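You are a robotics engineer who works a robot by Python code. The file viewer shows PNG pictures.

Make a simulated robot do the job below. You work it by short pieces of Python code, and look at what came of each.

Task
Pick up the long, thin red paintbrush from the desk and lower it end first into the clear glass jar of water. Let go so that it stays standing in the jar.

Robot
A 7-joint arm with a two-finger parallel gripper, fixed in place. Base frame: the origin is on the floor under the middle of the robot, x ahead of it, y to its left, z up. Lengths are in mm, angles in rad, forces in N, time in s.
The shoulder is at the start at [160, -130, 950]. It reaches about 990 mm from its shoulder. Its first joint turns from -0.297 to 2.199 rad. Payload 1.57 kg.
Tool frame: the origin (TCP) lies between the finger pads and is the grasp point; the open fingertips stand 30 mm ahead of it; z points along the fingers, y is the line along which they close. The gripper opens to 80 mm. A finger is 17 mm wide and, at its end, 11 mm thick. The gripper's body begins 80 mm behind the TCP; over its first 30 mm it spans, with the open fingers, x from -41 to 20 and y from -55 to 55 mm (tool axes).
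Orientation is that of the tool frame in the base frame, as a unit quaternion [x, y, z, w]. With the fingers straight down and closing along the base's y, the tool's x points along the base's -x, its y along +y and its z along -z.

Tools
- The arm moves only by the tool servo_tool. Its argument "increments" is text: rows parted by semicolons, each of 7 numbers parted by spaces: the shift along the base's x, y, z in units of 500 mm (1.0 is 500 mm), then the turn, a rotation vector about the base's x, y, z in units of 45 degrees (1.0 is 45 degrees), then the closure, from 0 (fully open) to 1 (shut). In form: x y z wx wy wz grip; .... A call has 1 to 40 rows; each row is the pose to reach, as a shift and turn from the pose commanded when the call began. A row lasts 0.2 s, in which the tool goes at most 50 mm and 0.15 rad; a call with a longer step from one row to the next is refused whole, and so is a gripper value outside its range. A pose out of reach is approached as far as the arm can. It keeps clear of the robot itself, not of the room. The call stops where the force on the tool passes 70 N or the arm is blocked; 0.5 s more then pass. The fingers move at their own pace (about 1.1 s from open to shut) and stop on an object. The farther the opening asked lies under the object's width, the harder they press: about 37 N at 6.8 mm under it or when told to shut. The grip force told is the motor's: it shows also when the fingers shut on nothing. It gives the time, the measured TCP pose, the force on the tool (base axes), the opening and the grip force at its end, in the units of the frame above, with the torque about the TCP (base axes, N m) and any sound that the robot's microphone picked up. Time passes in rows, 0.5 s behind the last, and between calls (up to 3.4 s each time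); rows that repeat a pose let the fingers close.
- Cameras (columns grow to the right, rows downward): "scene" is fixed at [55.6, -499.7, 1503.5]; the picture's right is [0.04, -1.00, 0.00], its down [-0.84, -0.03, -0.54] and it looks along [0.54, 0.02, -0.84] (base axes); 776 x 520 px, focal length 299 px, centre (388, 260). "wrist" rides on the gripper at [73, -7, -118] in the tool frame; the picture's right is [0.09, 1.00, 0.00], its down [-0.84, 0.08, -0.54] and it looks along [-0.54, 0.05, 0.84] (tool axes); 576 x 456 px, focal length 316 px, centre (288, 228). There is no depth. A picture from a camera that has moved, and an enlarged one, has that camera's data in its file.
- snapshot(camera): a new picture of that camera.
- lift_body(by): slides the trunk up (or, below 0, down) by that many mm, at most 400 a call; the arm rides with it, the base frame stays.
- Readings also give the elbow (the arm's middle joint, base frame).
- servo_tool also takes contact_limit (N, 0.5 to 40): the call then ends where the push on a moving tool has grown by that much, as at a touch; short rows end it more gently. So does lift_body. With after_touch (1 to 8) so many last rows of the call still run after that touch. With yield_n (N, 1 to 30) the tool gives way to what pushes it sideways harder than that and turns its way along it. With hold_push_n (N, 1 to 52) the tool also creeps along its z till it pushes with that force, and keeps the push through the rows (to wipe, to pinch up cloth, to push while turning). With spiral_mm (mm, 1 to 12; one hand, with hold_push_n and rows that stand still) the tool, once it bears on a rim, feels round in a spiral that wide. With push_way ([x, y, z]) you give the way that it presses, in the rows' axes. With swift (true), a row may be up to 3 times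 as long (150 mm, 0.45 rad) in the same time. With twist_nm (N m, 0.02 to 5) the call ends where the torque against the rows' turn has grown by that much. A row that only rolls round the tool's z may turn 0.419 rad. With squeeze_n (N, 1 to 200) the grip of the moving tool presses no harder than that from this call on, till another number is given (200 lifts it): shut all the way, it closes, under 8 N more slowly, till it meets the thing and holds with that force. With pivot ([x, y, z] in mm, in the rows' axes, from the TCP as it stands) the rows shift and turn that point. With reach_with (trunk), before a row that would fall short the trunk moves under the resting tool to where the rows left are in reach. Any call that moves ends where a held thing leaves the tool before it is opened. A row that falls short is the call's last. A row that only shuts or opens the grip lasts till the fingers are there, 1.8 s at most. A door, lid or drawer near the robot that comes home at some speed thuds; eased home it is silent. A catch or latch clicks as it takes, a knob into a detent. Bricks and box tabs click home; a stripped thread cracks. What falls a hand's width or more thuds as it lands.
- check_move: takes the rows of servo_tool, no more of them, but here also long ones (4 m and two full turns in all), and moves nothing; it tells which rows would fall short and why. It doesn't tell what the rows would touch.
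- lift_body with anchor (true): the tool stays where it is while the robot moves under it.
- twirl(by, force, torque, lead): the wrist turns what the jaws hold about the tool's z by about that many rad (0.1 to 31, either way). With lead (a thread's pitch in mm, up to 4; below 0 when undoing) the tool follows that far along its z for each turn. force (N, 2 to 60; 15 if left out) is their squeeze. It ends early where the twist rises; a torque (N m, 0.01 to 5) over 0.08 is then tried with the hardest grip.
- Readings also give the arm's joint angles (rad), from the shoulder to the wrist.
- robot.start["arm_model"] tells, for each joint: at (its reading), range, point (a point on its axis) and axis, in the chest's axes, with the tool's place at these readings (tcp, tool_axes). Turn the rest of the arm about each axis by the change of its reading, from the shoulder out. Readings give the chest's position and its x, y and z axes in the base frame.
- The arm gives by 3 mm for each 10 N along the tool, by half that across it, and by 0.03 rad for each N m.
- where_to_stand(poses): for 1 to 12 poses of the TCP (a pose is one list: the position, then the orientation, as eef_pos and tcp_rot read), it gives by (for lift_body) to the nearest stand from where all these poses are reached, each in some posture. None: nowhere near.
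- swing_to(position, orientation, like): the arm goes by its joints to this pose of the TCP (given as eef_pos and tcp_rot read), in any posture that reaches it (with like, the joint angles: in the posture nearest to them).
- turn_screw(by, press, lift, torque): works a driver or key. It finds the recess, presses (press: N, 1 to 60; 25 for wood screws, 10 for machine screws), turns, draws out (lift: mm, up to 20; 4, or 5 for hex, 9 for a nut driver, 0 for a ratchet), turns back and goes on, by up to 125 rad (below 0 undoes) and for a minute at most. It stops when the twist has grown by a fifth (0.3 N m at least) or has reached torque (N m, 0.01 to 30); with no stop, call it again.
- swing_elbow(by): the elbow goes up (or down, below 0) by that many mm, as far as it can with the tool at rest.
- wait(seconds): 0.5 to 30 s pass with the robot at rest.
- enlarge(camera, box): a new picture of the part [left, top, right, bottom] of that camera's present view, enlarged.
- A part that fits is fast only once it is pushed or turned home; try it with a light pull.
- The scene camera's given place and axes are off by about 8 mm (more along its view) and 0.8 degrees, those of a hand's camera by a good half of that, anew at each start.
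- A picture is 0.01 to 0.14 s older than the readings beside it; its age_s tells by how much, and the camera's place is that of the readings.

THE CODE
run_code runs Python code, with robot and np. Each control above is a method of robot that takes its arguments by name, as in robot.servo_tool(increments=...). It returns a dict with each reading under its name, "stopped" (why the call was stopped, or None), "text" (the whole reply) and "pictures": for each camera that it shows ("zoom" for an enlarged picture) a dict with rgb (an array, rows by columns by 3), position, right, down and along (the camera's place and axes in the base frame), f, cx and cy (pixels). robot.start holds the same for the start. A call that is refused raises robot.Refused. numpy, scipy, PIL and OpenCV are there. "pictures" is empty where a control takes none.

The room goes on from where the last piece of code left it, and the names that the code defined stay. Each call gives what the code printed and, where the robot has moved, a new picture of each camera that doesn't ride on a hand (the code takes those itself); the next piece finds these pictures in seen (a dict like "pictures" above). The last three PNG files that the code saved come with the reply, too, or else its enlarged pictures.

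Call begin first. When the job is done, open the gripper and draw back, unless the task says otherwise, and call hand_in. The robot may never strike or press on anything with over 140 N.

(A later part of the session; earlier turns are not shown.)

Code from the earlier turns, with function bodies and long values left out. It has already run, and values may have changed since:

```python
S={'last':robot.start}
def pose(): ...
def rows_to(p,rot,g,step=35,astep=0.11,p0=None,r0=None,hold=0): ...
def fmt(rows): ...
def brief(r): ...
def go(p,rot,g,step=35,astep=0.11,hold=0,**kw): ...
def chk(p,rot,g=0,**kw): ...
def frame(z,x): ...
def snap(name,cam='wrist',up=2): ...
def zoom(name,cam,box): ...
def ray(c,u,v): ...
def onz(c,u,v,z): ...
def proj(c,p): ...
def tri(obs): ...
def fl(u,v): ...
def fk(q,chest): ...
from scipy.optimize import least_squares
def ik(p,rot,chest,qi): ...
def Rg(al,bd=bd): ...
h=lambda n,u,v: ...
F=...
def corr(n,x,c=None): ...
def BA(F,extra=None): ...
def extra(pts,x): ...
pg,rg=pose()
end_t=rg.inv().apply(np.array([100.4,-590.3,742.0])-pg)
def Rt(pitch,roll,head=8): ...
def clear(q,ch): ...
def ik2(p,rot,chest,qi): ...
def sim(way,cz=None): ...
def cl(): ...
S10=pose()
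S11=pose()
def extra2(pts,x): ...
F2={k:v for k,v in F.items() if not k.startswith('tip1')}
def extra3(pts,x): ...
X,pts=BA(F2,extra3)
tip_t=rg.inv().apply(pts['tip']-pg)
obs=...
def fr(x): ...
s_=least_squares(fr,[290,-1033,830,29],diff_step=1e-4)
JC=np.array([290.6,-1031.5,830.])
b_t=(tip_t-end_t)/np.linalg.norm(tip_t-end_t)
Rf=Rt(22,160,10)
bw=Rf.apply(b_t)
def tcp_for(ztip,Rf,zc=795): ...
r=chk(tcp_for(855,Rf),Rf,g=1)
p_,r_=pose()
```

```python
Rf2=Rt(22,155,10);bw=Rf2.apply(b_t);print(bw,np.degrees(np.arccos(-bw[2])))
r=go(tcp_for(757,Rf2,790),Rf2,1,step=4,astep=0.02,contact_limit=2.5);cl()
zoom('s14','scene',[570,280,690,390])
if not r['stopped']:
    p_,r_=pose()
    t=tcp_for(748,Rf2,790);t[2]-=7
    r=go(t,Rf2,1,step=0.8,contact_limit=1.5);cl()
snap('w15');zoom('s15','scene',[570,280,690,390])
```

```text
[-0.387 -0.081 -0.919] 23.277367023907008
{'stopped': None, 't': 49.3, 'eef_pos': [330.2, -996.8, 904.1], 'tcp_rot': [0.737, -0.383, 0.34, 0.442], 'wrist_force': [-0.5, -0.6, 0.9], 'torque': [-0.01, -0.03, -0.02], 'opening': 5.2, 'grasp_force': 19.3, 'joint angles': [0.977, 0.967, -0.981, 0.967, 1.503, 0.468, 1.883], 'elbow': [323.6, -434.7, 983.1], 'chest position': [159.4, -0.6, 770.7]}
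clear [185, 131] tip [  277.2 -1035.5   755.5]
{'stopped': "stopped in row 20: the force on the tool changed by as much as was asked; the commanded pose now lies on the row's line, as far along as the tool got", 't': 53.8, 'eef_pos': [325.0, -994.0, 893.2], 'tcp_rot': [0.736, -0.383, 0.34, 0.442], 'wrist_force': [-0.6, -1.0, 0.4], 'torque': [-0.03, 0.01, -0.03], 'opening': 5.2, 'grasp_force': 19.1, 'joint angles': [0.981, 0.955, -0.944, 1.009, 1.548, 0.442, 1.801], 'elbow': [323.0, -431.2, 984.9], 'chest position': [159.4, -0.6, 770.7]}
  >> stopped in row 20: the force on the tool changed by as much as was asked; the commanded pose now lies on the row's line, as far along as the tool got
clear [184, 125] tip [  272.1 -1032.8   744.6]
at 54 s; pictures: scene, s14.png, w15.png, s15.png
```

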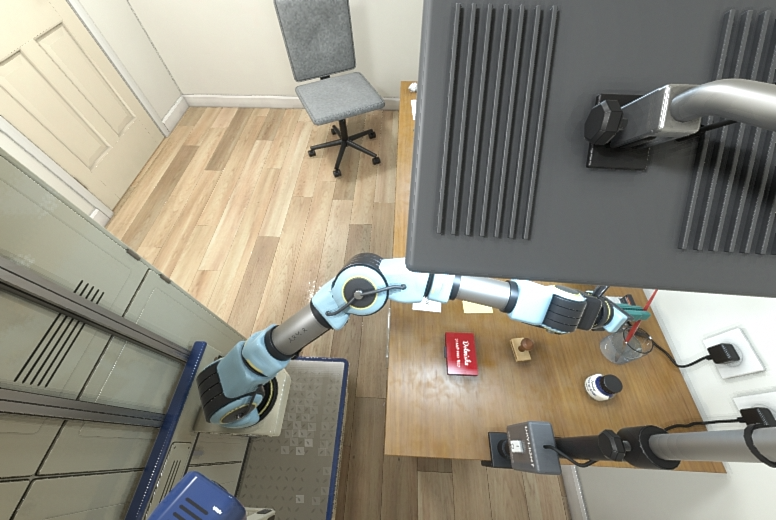

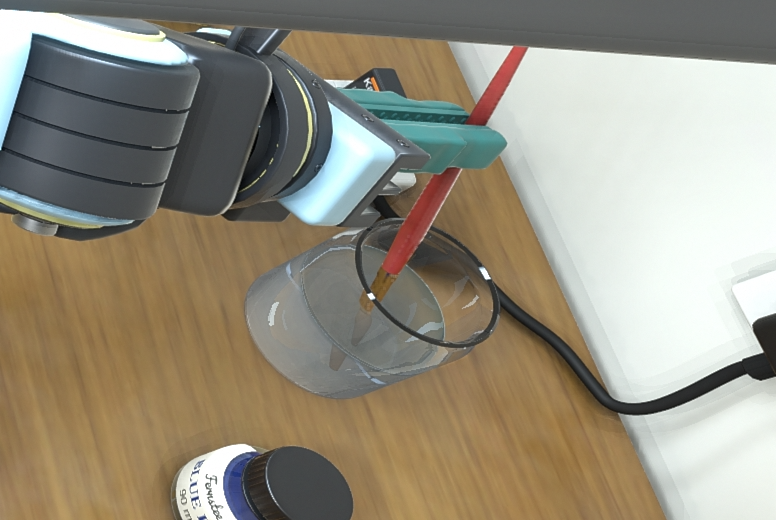

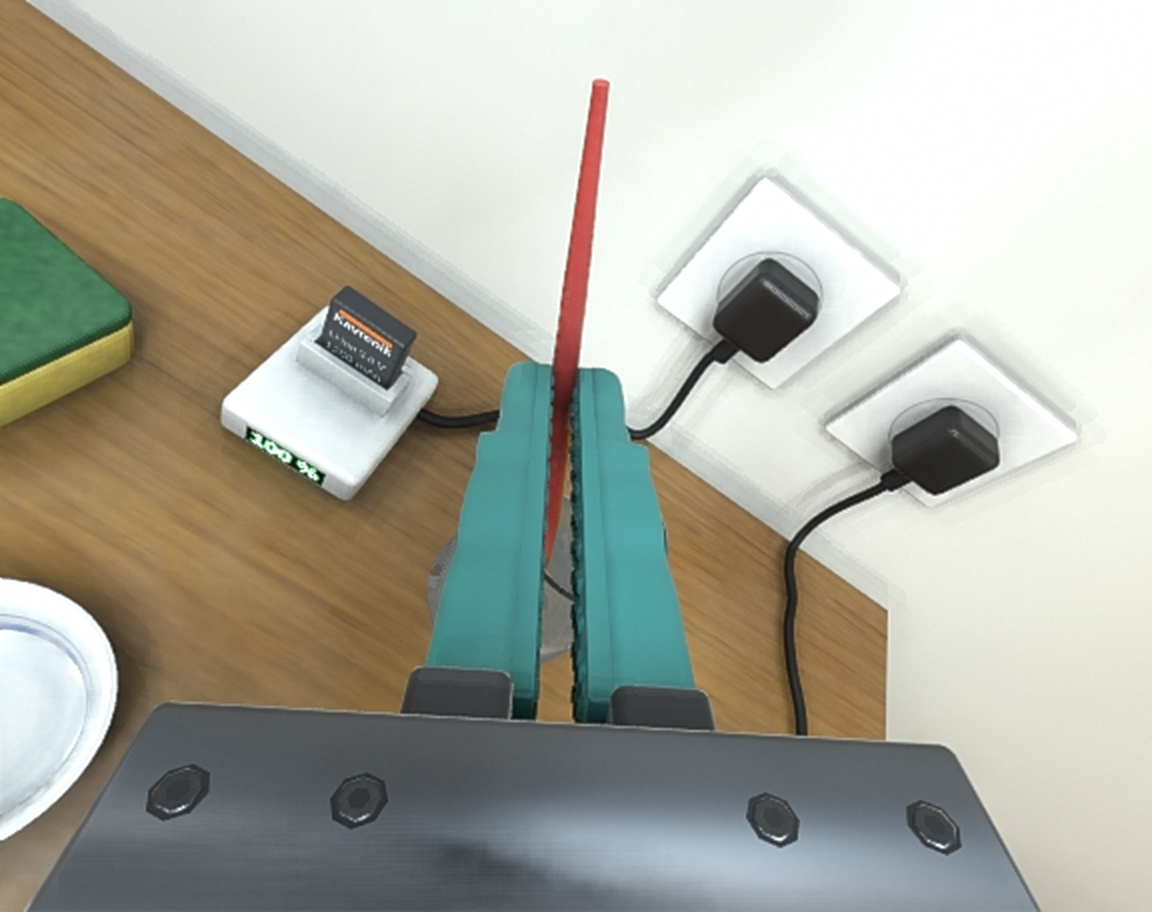

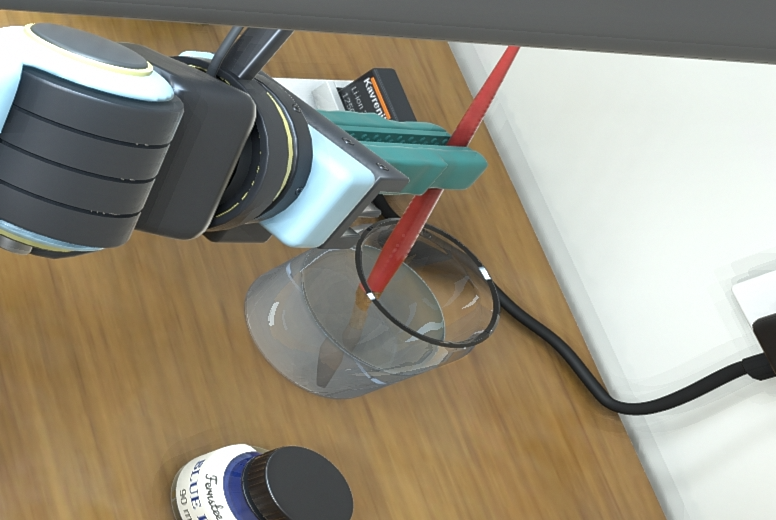

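```python
gs=list(np.linspace(0.92,0.25,18))+[0.25]*4
r=robot.servo_tool(increments=fmt([[0,0,0,0,0,0,g] for g in gs]));S['last']=r;brief(r)
snap('w16');zoom('s16','scene',[570,280,690,390])
```

```text
{'stopped': None, 't': 58.3, 'eef_pos': [325.1, -993.5, 892.9], 'tcp_rot': [0.737, -0.382, 0.338, 0.443], 'wrist_force': [1.3, 0.2, 0.5], 'torque': [-0.03, 0.02, -0.01], 'opening': 60.5, 'grasp_force': 0.0, 'joint angles': [0.979, 0.953, -0.942, 1.011, 1.543, 0.438, 1.799], 'elbow': [323.7, -434.7, 985.8], 'chest position': [159.4, -0.6, 770.7]}
at 58 s; pictures: scene, w16.png, s16.png
```

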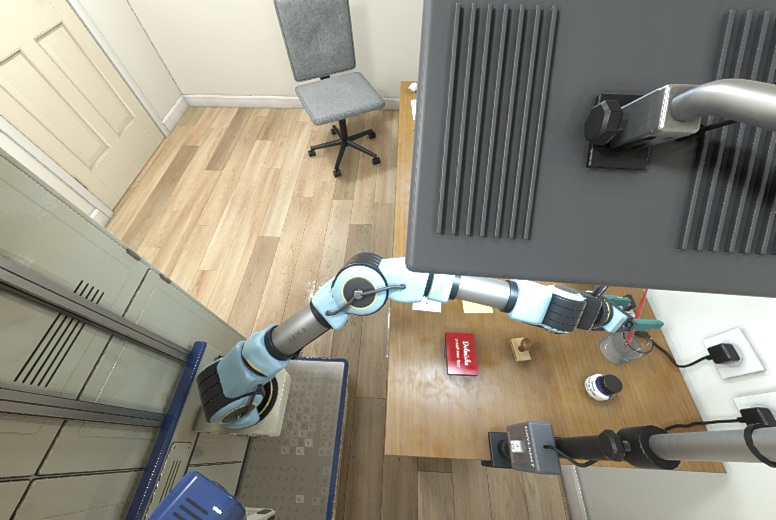

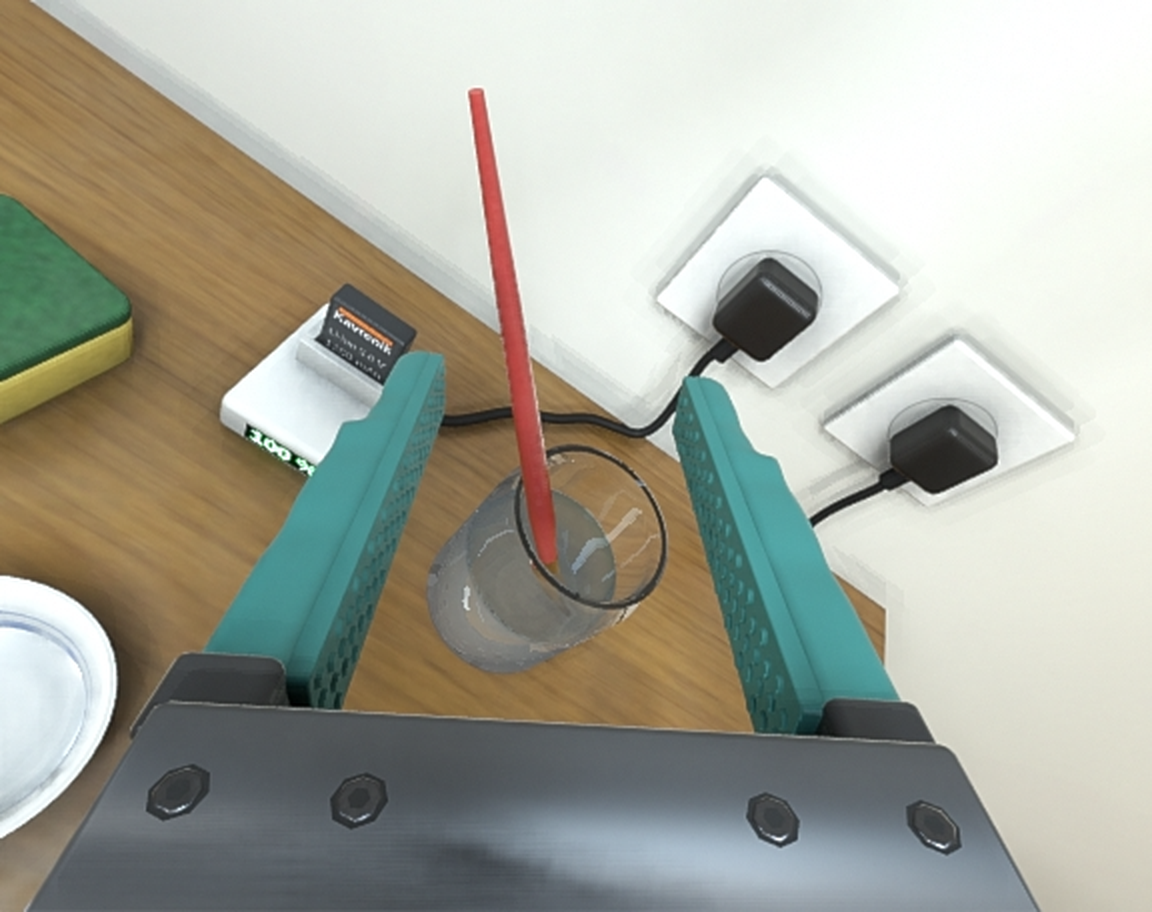

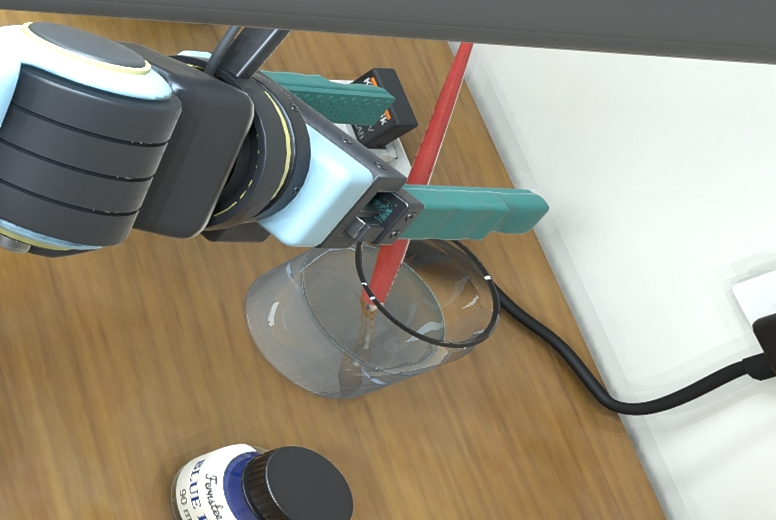

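```python
p_,r_=pose();zt=r_.apply([0,0,1])
p1=p_-zt*60;p2=p1+np.array([-10,110,5])
sim([(p1,r_),(p2,r_)])
go(p1,r_,0.25,step=8);cl()
go(p2,r_,0,step=15);cl()
a1=zoom('s17','scene',[570,270,690,390])
r=robot.wait(seconds=5);S['last']=r;brief(r)
a2=zoom('s18','scene',[570,270,690,390])
snap('w18')
zoom('s19','scene',[400,280,700,480])
```

```text
[ 315.51  -938.805  915.625] [ 0.87  0.78 -0.92  1.28  1.65  0.4   1.55] 0.0 elbow [ 328. -380. 1042.] clear [143. 116.] tip [ 262. -978.  767.] 747
[ 305.51  -828.805  920.625] [ 0.59  0.54 -1.06  1.72  1.98  0.36  1.07] 0.0 elbow [ 325. -283. 1107.] clear [122. 110.] tip [ 252. -868.  772.] 768
{'stopped': None, 't': 60.4, 'eef_pos': [316.0, -940.4, 916.5], 'tcp_rot': [0.736, -0.383, 0.337, 0.444], 'wrist_force': [1.5, 0.5, 0.2], 'torque': [-0.04, 0.03, 0.0], 'opening': 60.5, 'grasp_force': 0.0, 'joint angles': [0.885, 0.773, -0.906, 1.271, 1.627, 0.391, 1.564], 'elbow': [325.7, -381.3, 1041.6], 'chest position': [159.4, -0.5, 770.7]}
clear [141, 115] tip [ 262.1 -979.1  768.3]
{'stopped': None, 't': 62.4, 'eef_pos': [307.0, -829.7, 921.6], 'tcp_rot': [0.737, -0.382, 0.338, 0.443], 'wrist_force': [0.2, 0.0, -0.5], 'torque': [-0.01, -0.04, 0.01], 'opening': 80.2, 'grasp_force': 0.0, 'joint angles': [0.613, 0.524, -1.026, 1.71, 1.977, 0.34, 1.061], 'elbow': [322.7, -280.7, 1109.5], 'chest position': [159.4, -0.4, 770.7]}
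clear [120, 112] tip [ 253.3 -868.5  773.3]
{'stopped': None, 't': 67.4, 'eef_pos': [307.1, -828.6, 920.6], 'tcp_rot': [0.738, -0.382, 0.338, 0.443], 'wrist_force': [-0.1, -0.1, 0.6], 'torque': [-0.02, 0.03, 0.01], 'opening': 80.2, 'grasp_force': 0.1, 'joint angles': [0.611, 0.522, -1.026, 1.71, 1.976, 0.339, 1.063], 'elbow': [322.7, -280.7, 1109.5], 'chest position': [159.4, -0.4, 770.7]}
at 67 s; pictures: scene, s18.png, w18.png, s19.png
```

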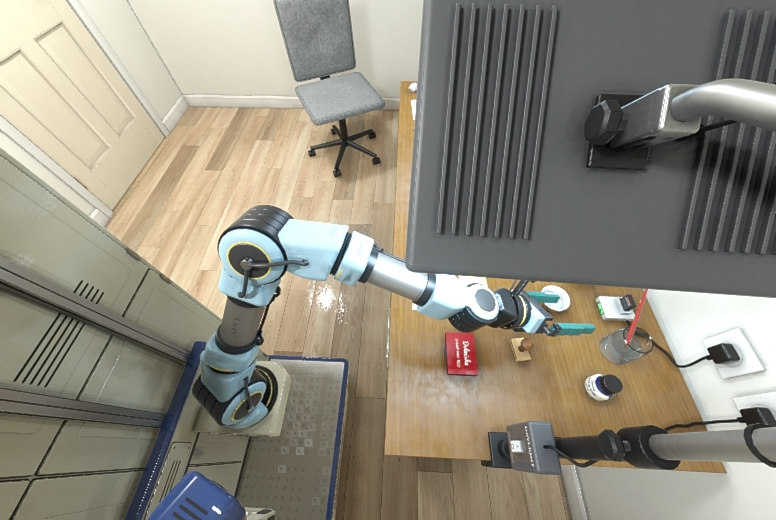

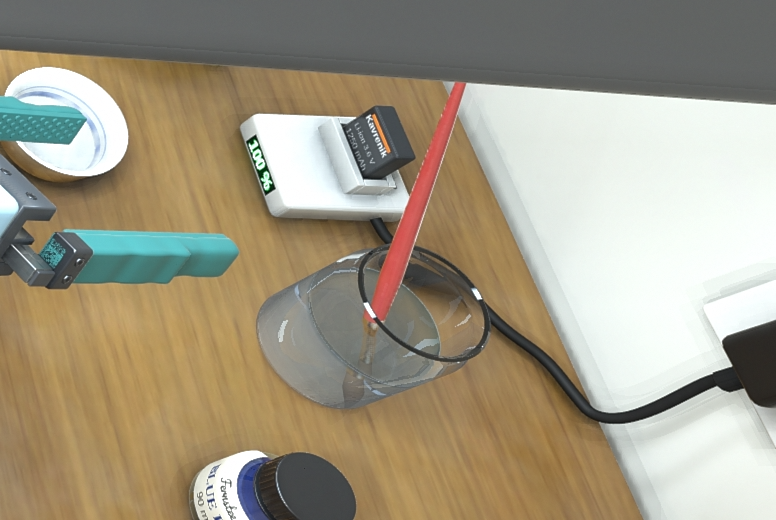

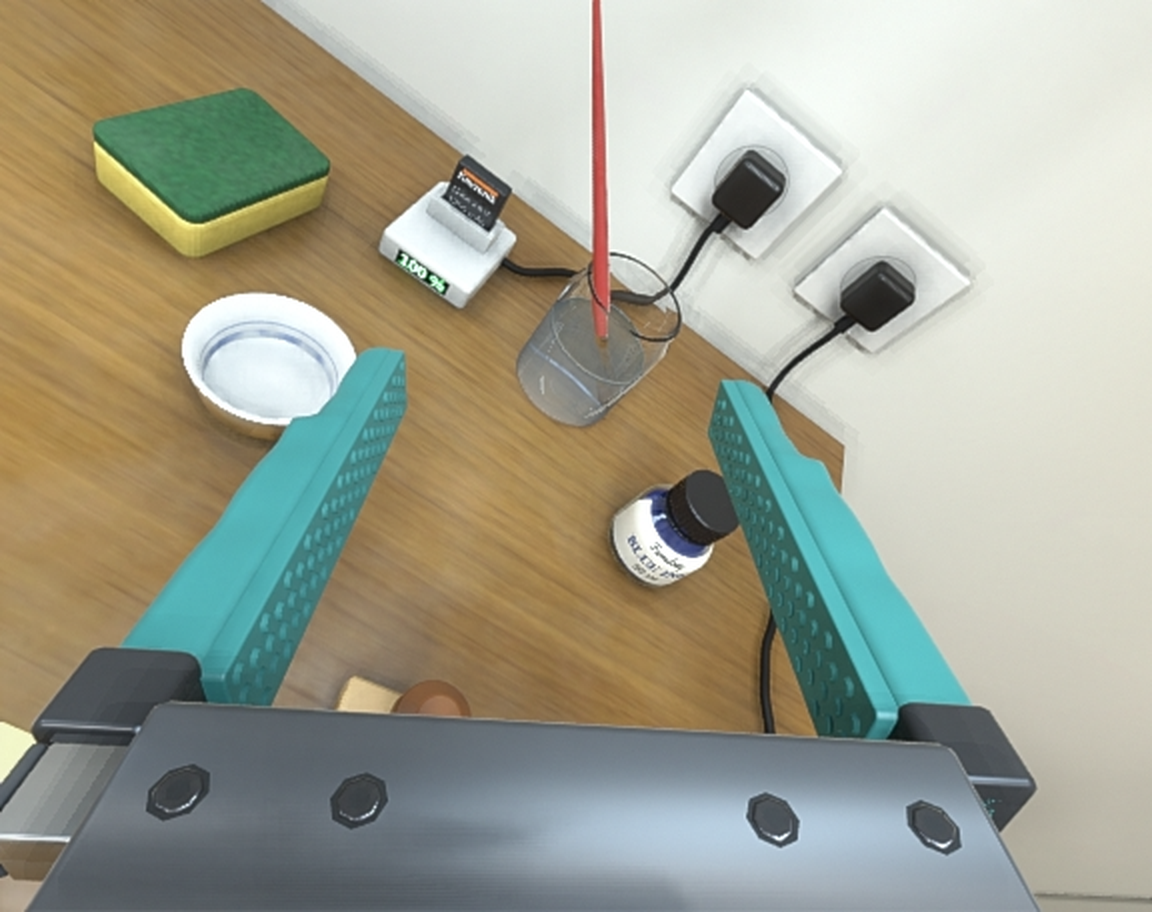

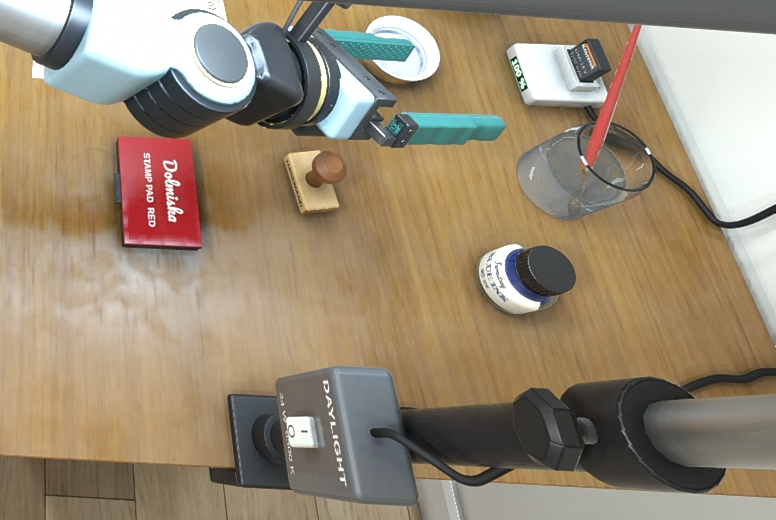

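```python
def redc(c):
    a=c['rgb'].astype(int);m=(a[...,0]>150)&(a[...,0]-a[...,1]>80)&(a[...,1]-a[...,2]<25);m[:, :340]=0;v,u=np.nonzero(m);return len(u),u.mean().round(1),v.mean().round(1)
r=robot.wait(seconds=3)
a3=robot.enlarge(camera='scene',box=[570,270,690,390])['pictures']['zoom']
print(redc(a1),redc(a2),redc(a3));print(r['text'])
```

```text
(3899, np.float64(413.8), np.float64(210.3)) (3903, np.float64(413.8), np.float64(210.2)) (3902, np.float64(413.7), np.float64(210.3))
t: 70.4
eef_pos: [307.1, -828.6, 920.6]
tcp_rot: [0.738, -0.382, 0.338, 0.443]
wrist_force: [-0.7, 0.3, 0.2]
mean force: [-0.01, 0.06, 0.03]
torque: [-0.03, 0.0, 0.0]
opening: 80.2
grasp_force: 0.0
joint angles: [0.611, 0.522, -1.026, 1.71, 1.976, 0.339, 1.063]
elbow: [322.7, -280.7, 1109.5]
trunk travel left (down, up): [-345.0, 445.0]
chest position: [159.4, -0.4, 770.7]
chest axes: [[1.0, 0.0, -0.0003], [0.0, 1.0, 0.0004], [0.0003, -0.0004, 1.0]]
at 70 s; pictures: scene, 091_zoom.png
```

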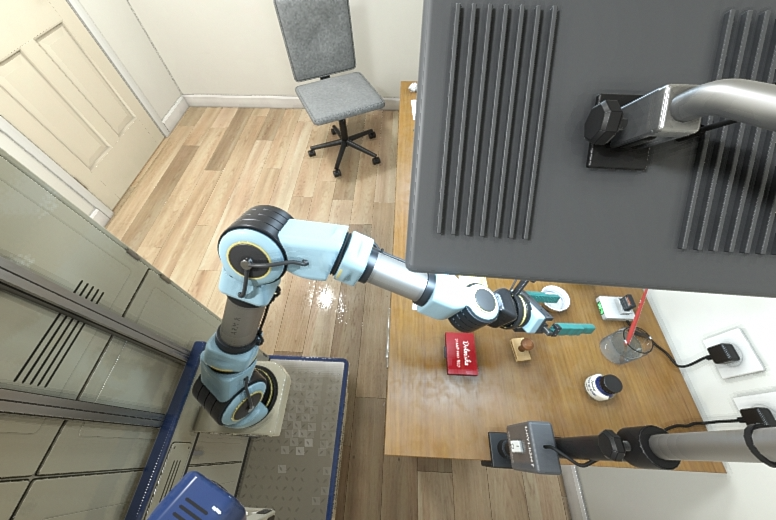

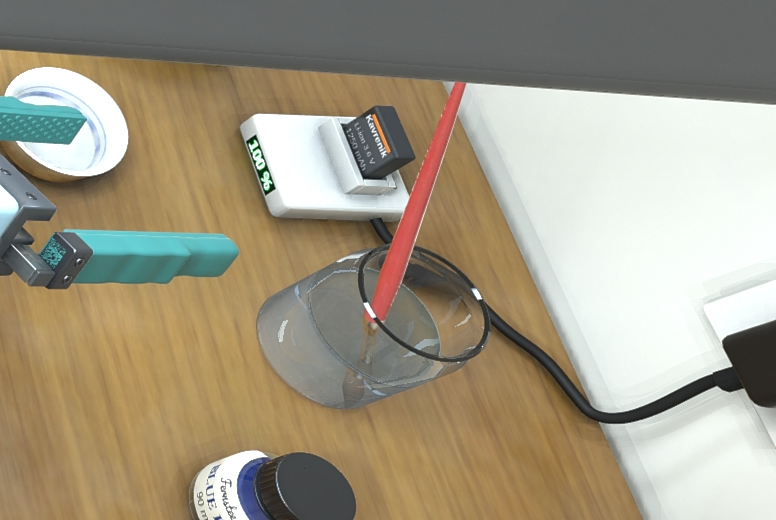

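Request:
hand_in()

```text
Handed in.
```

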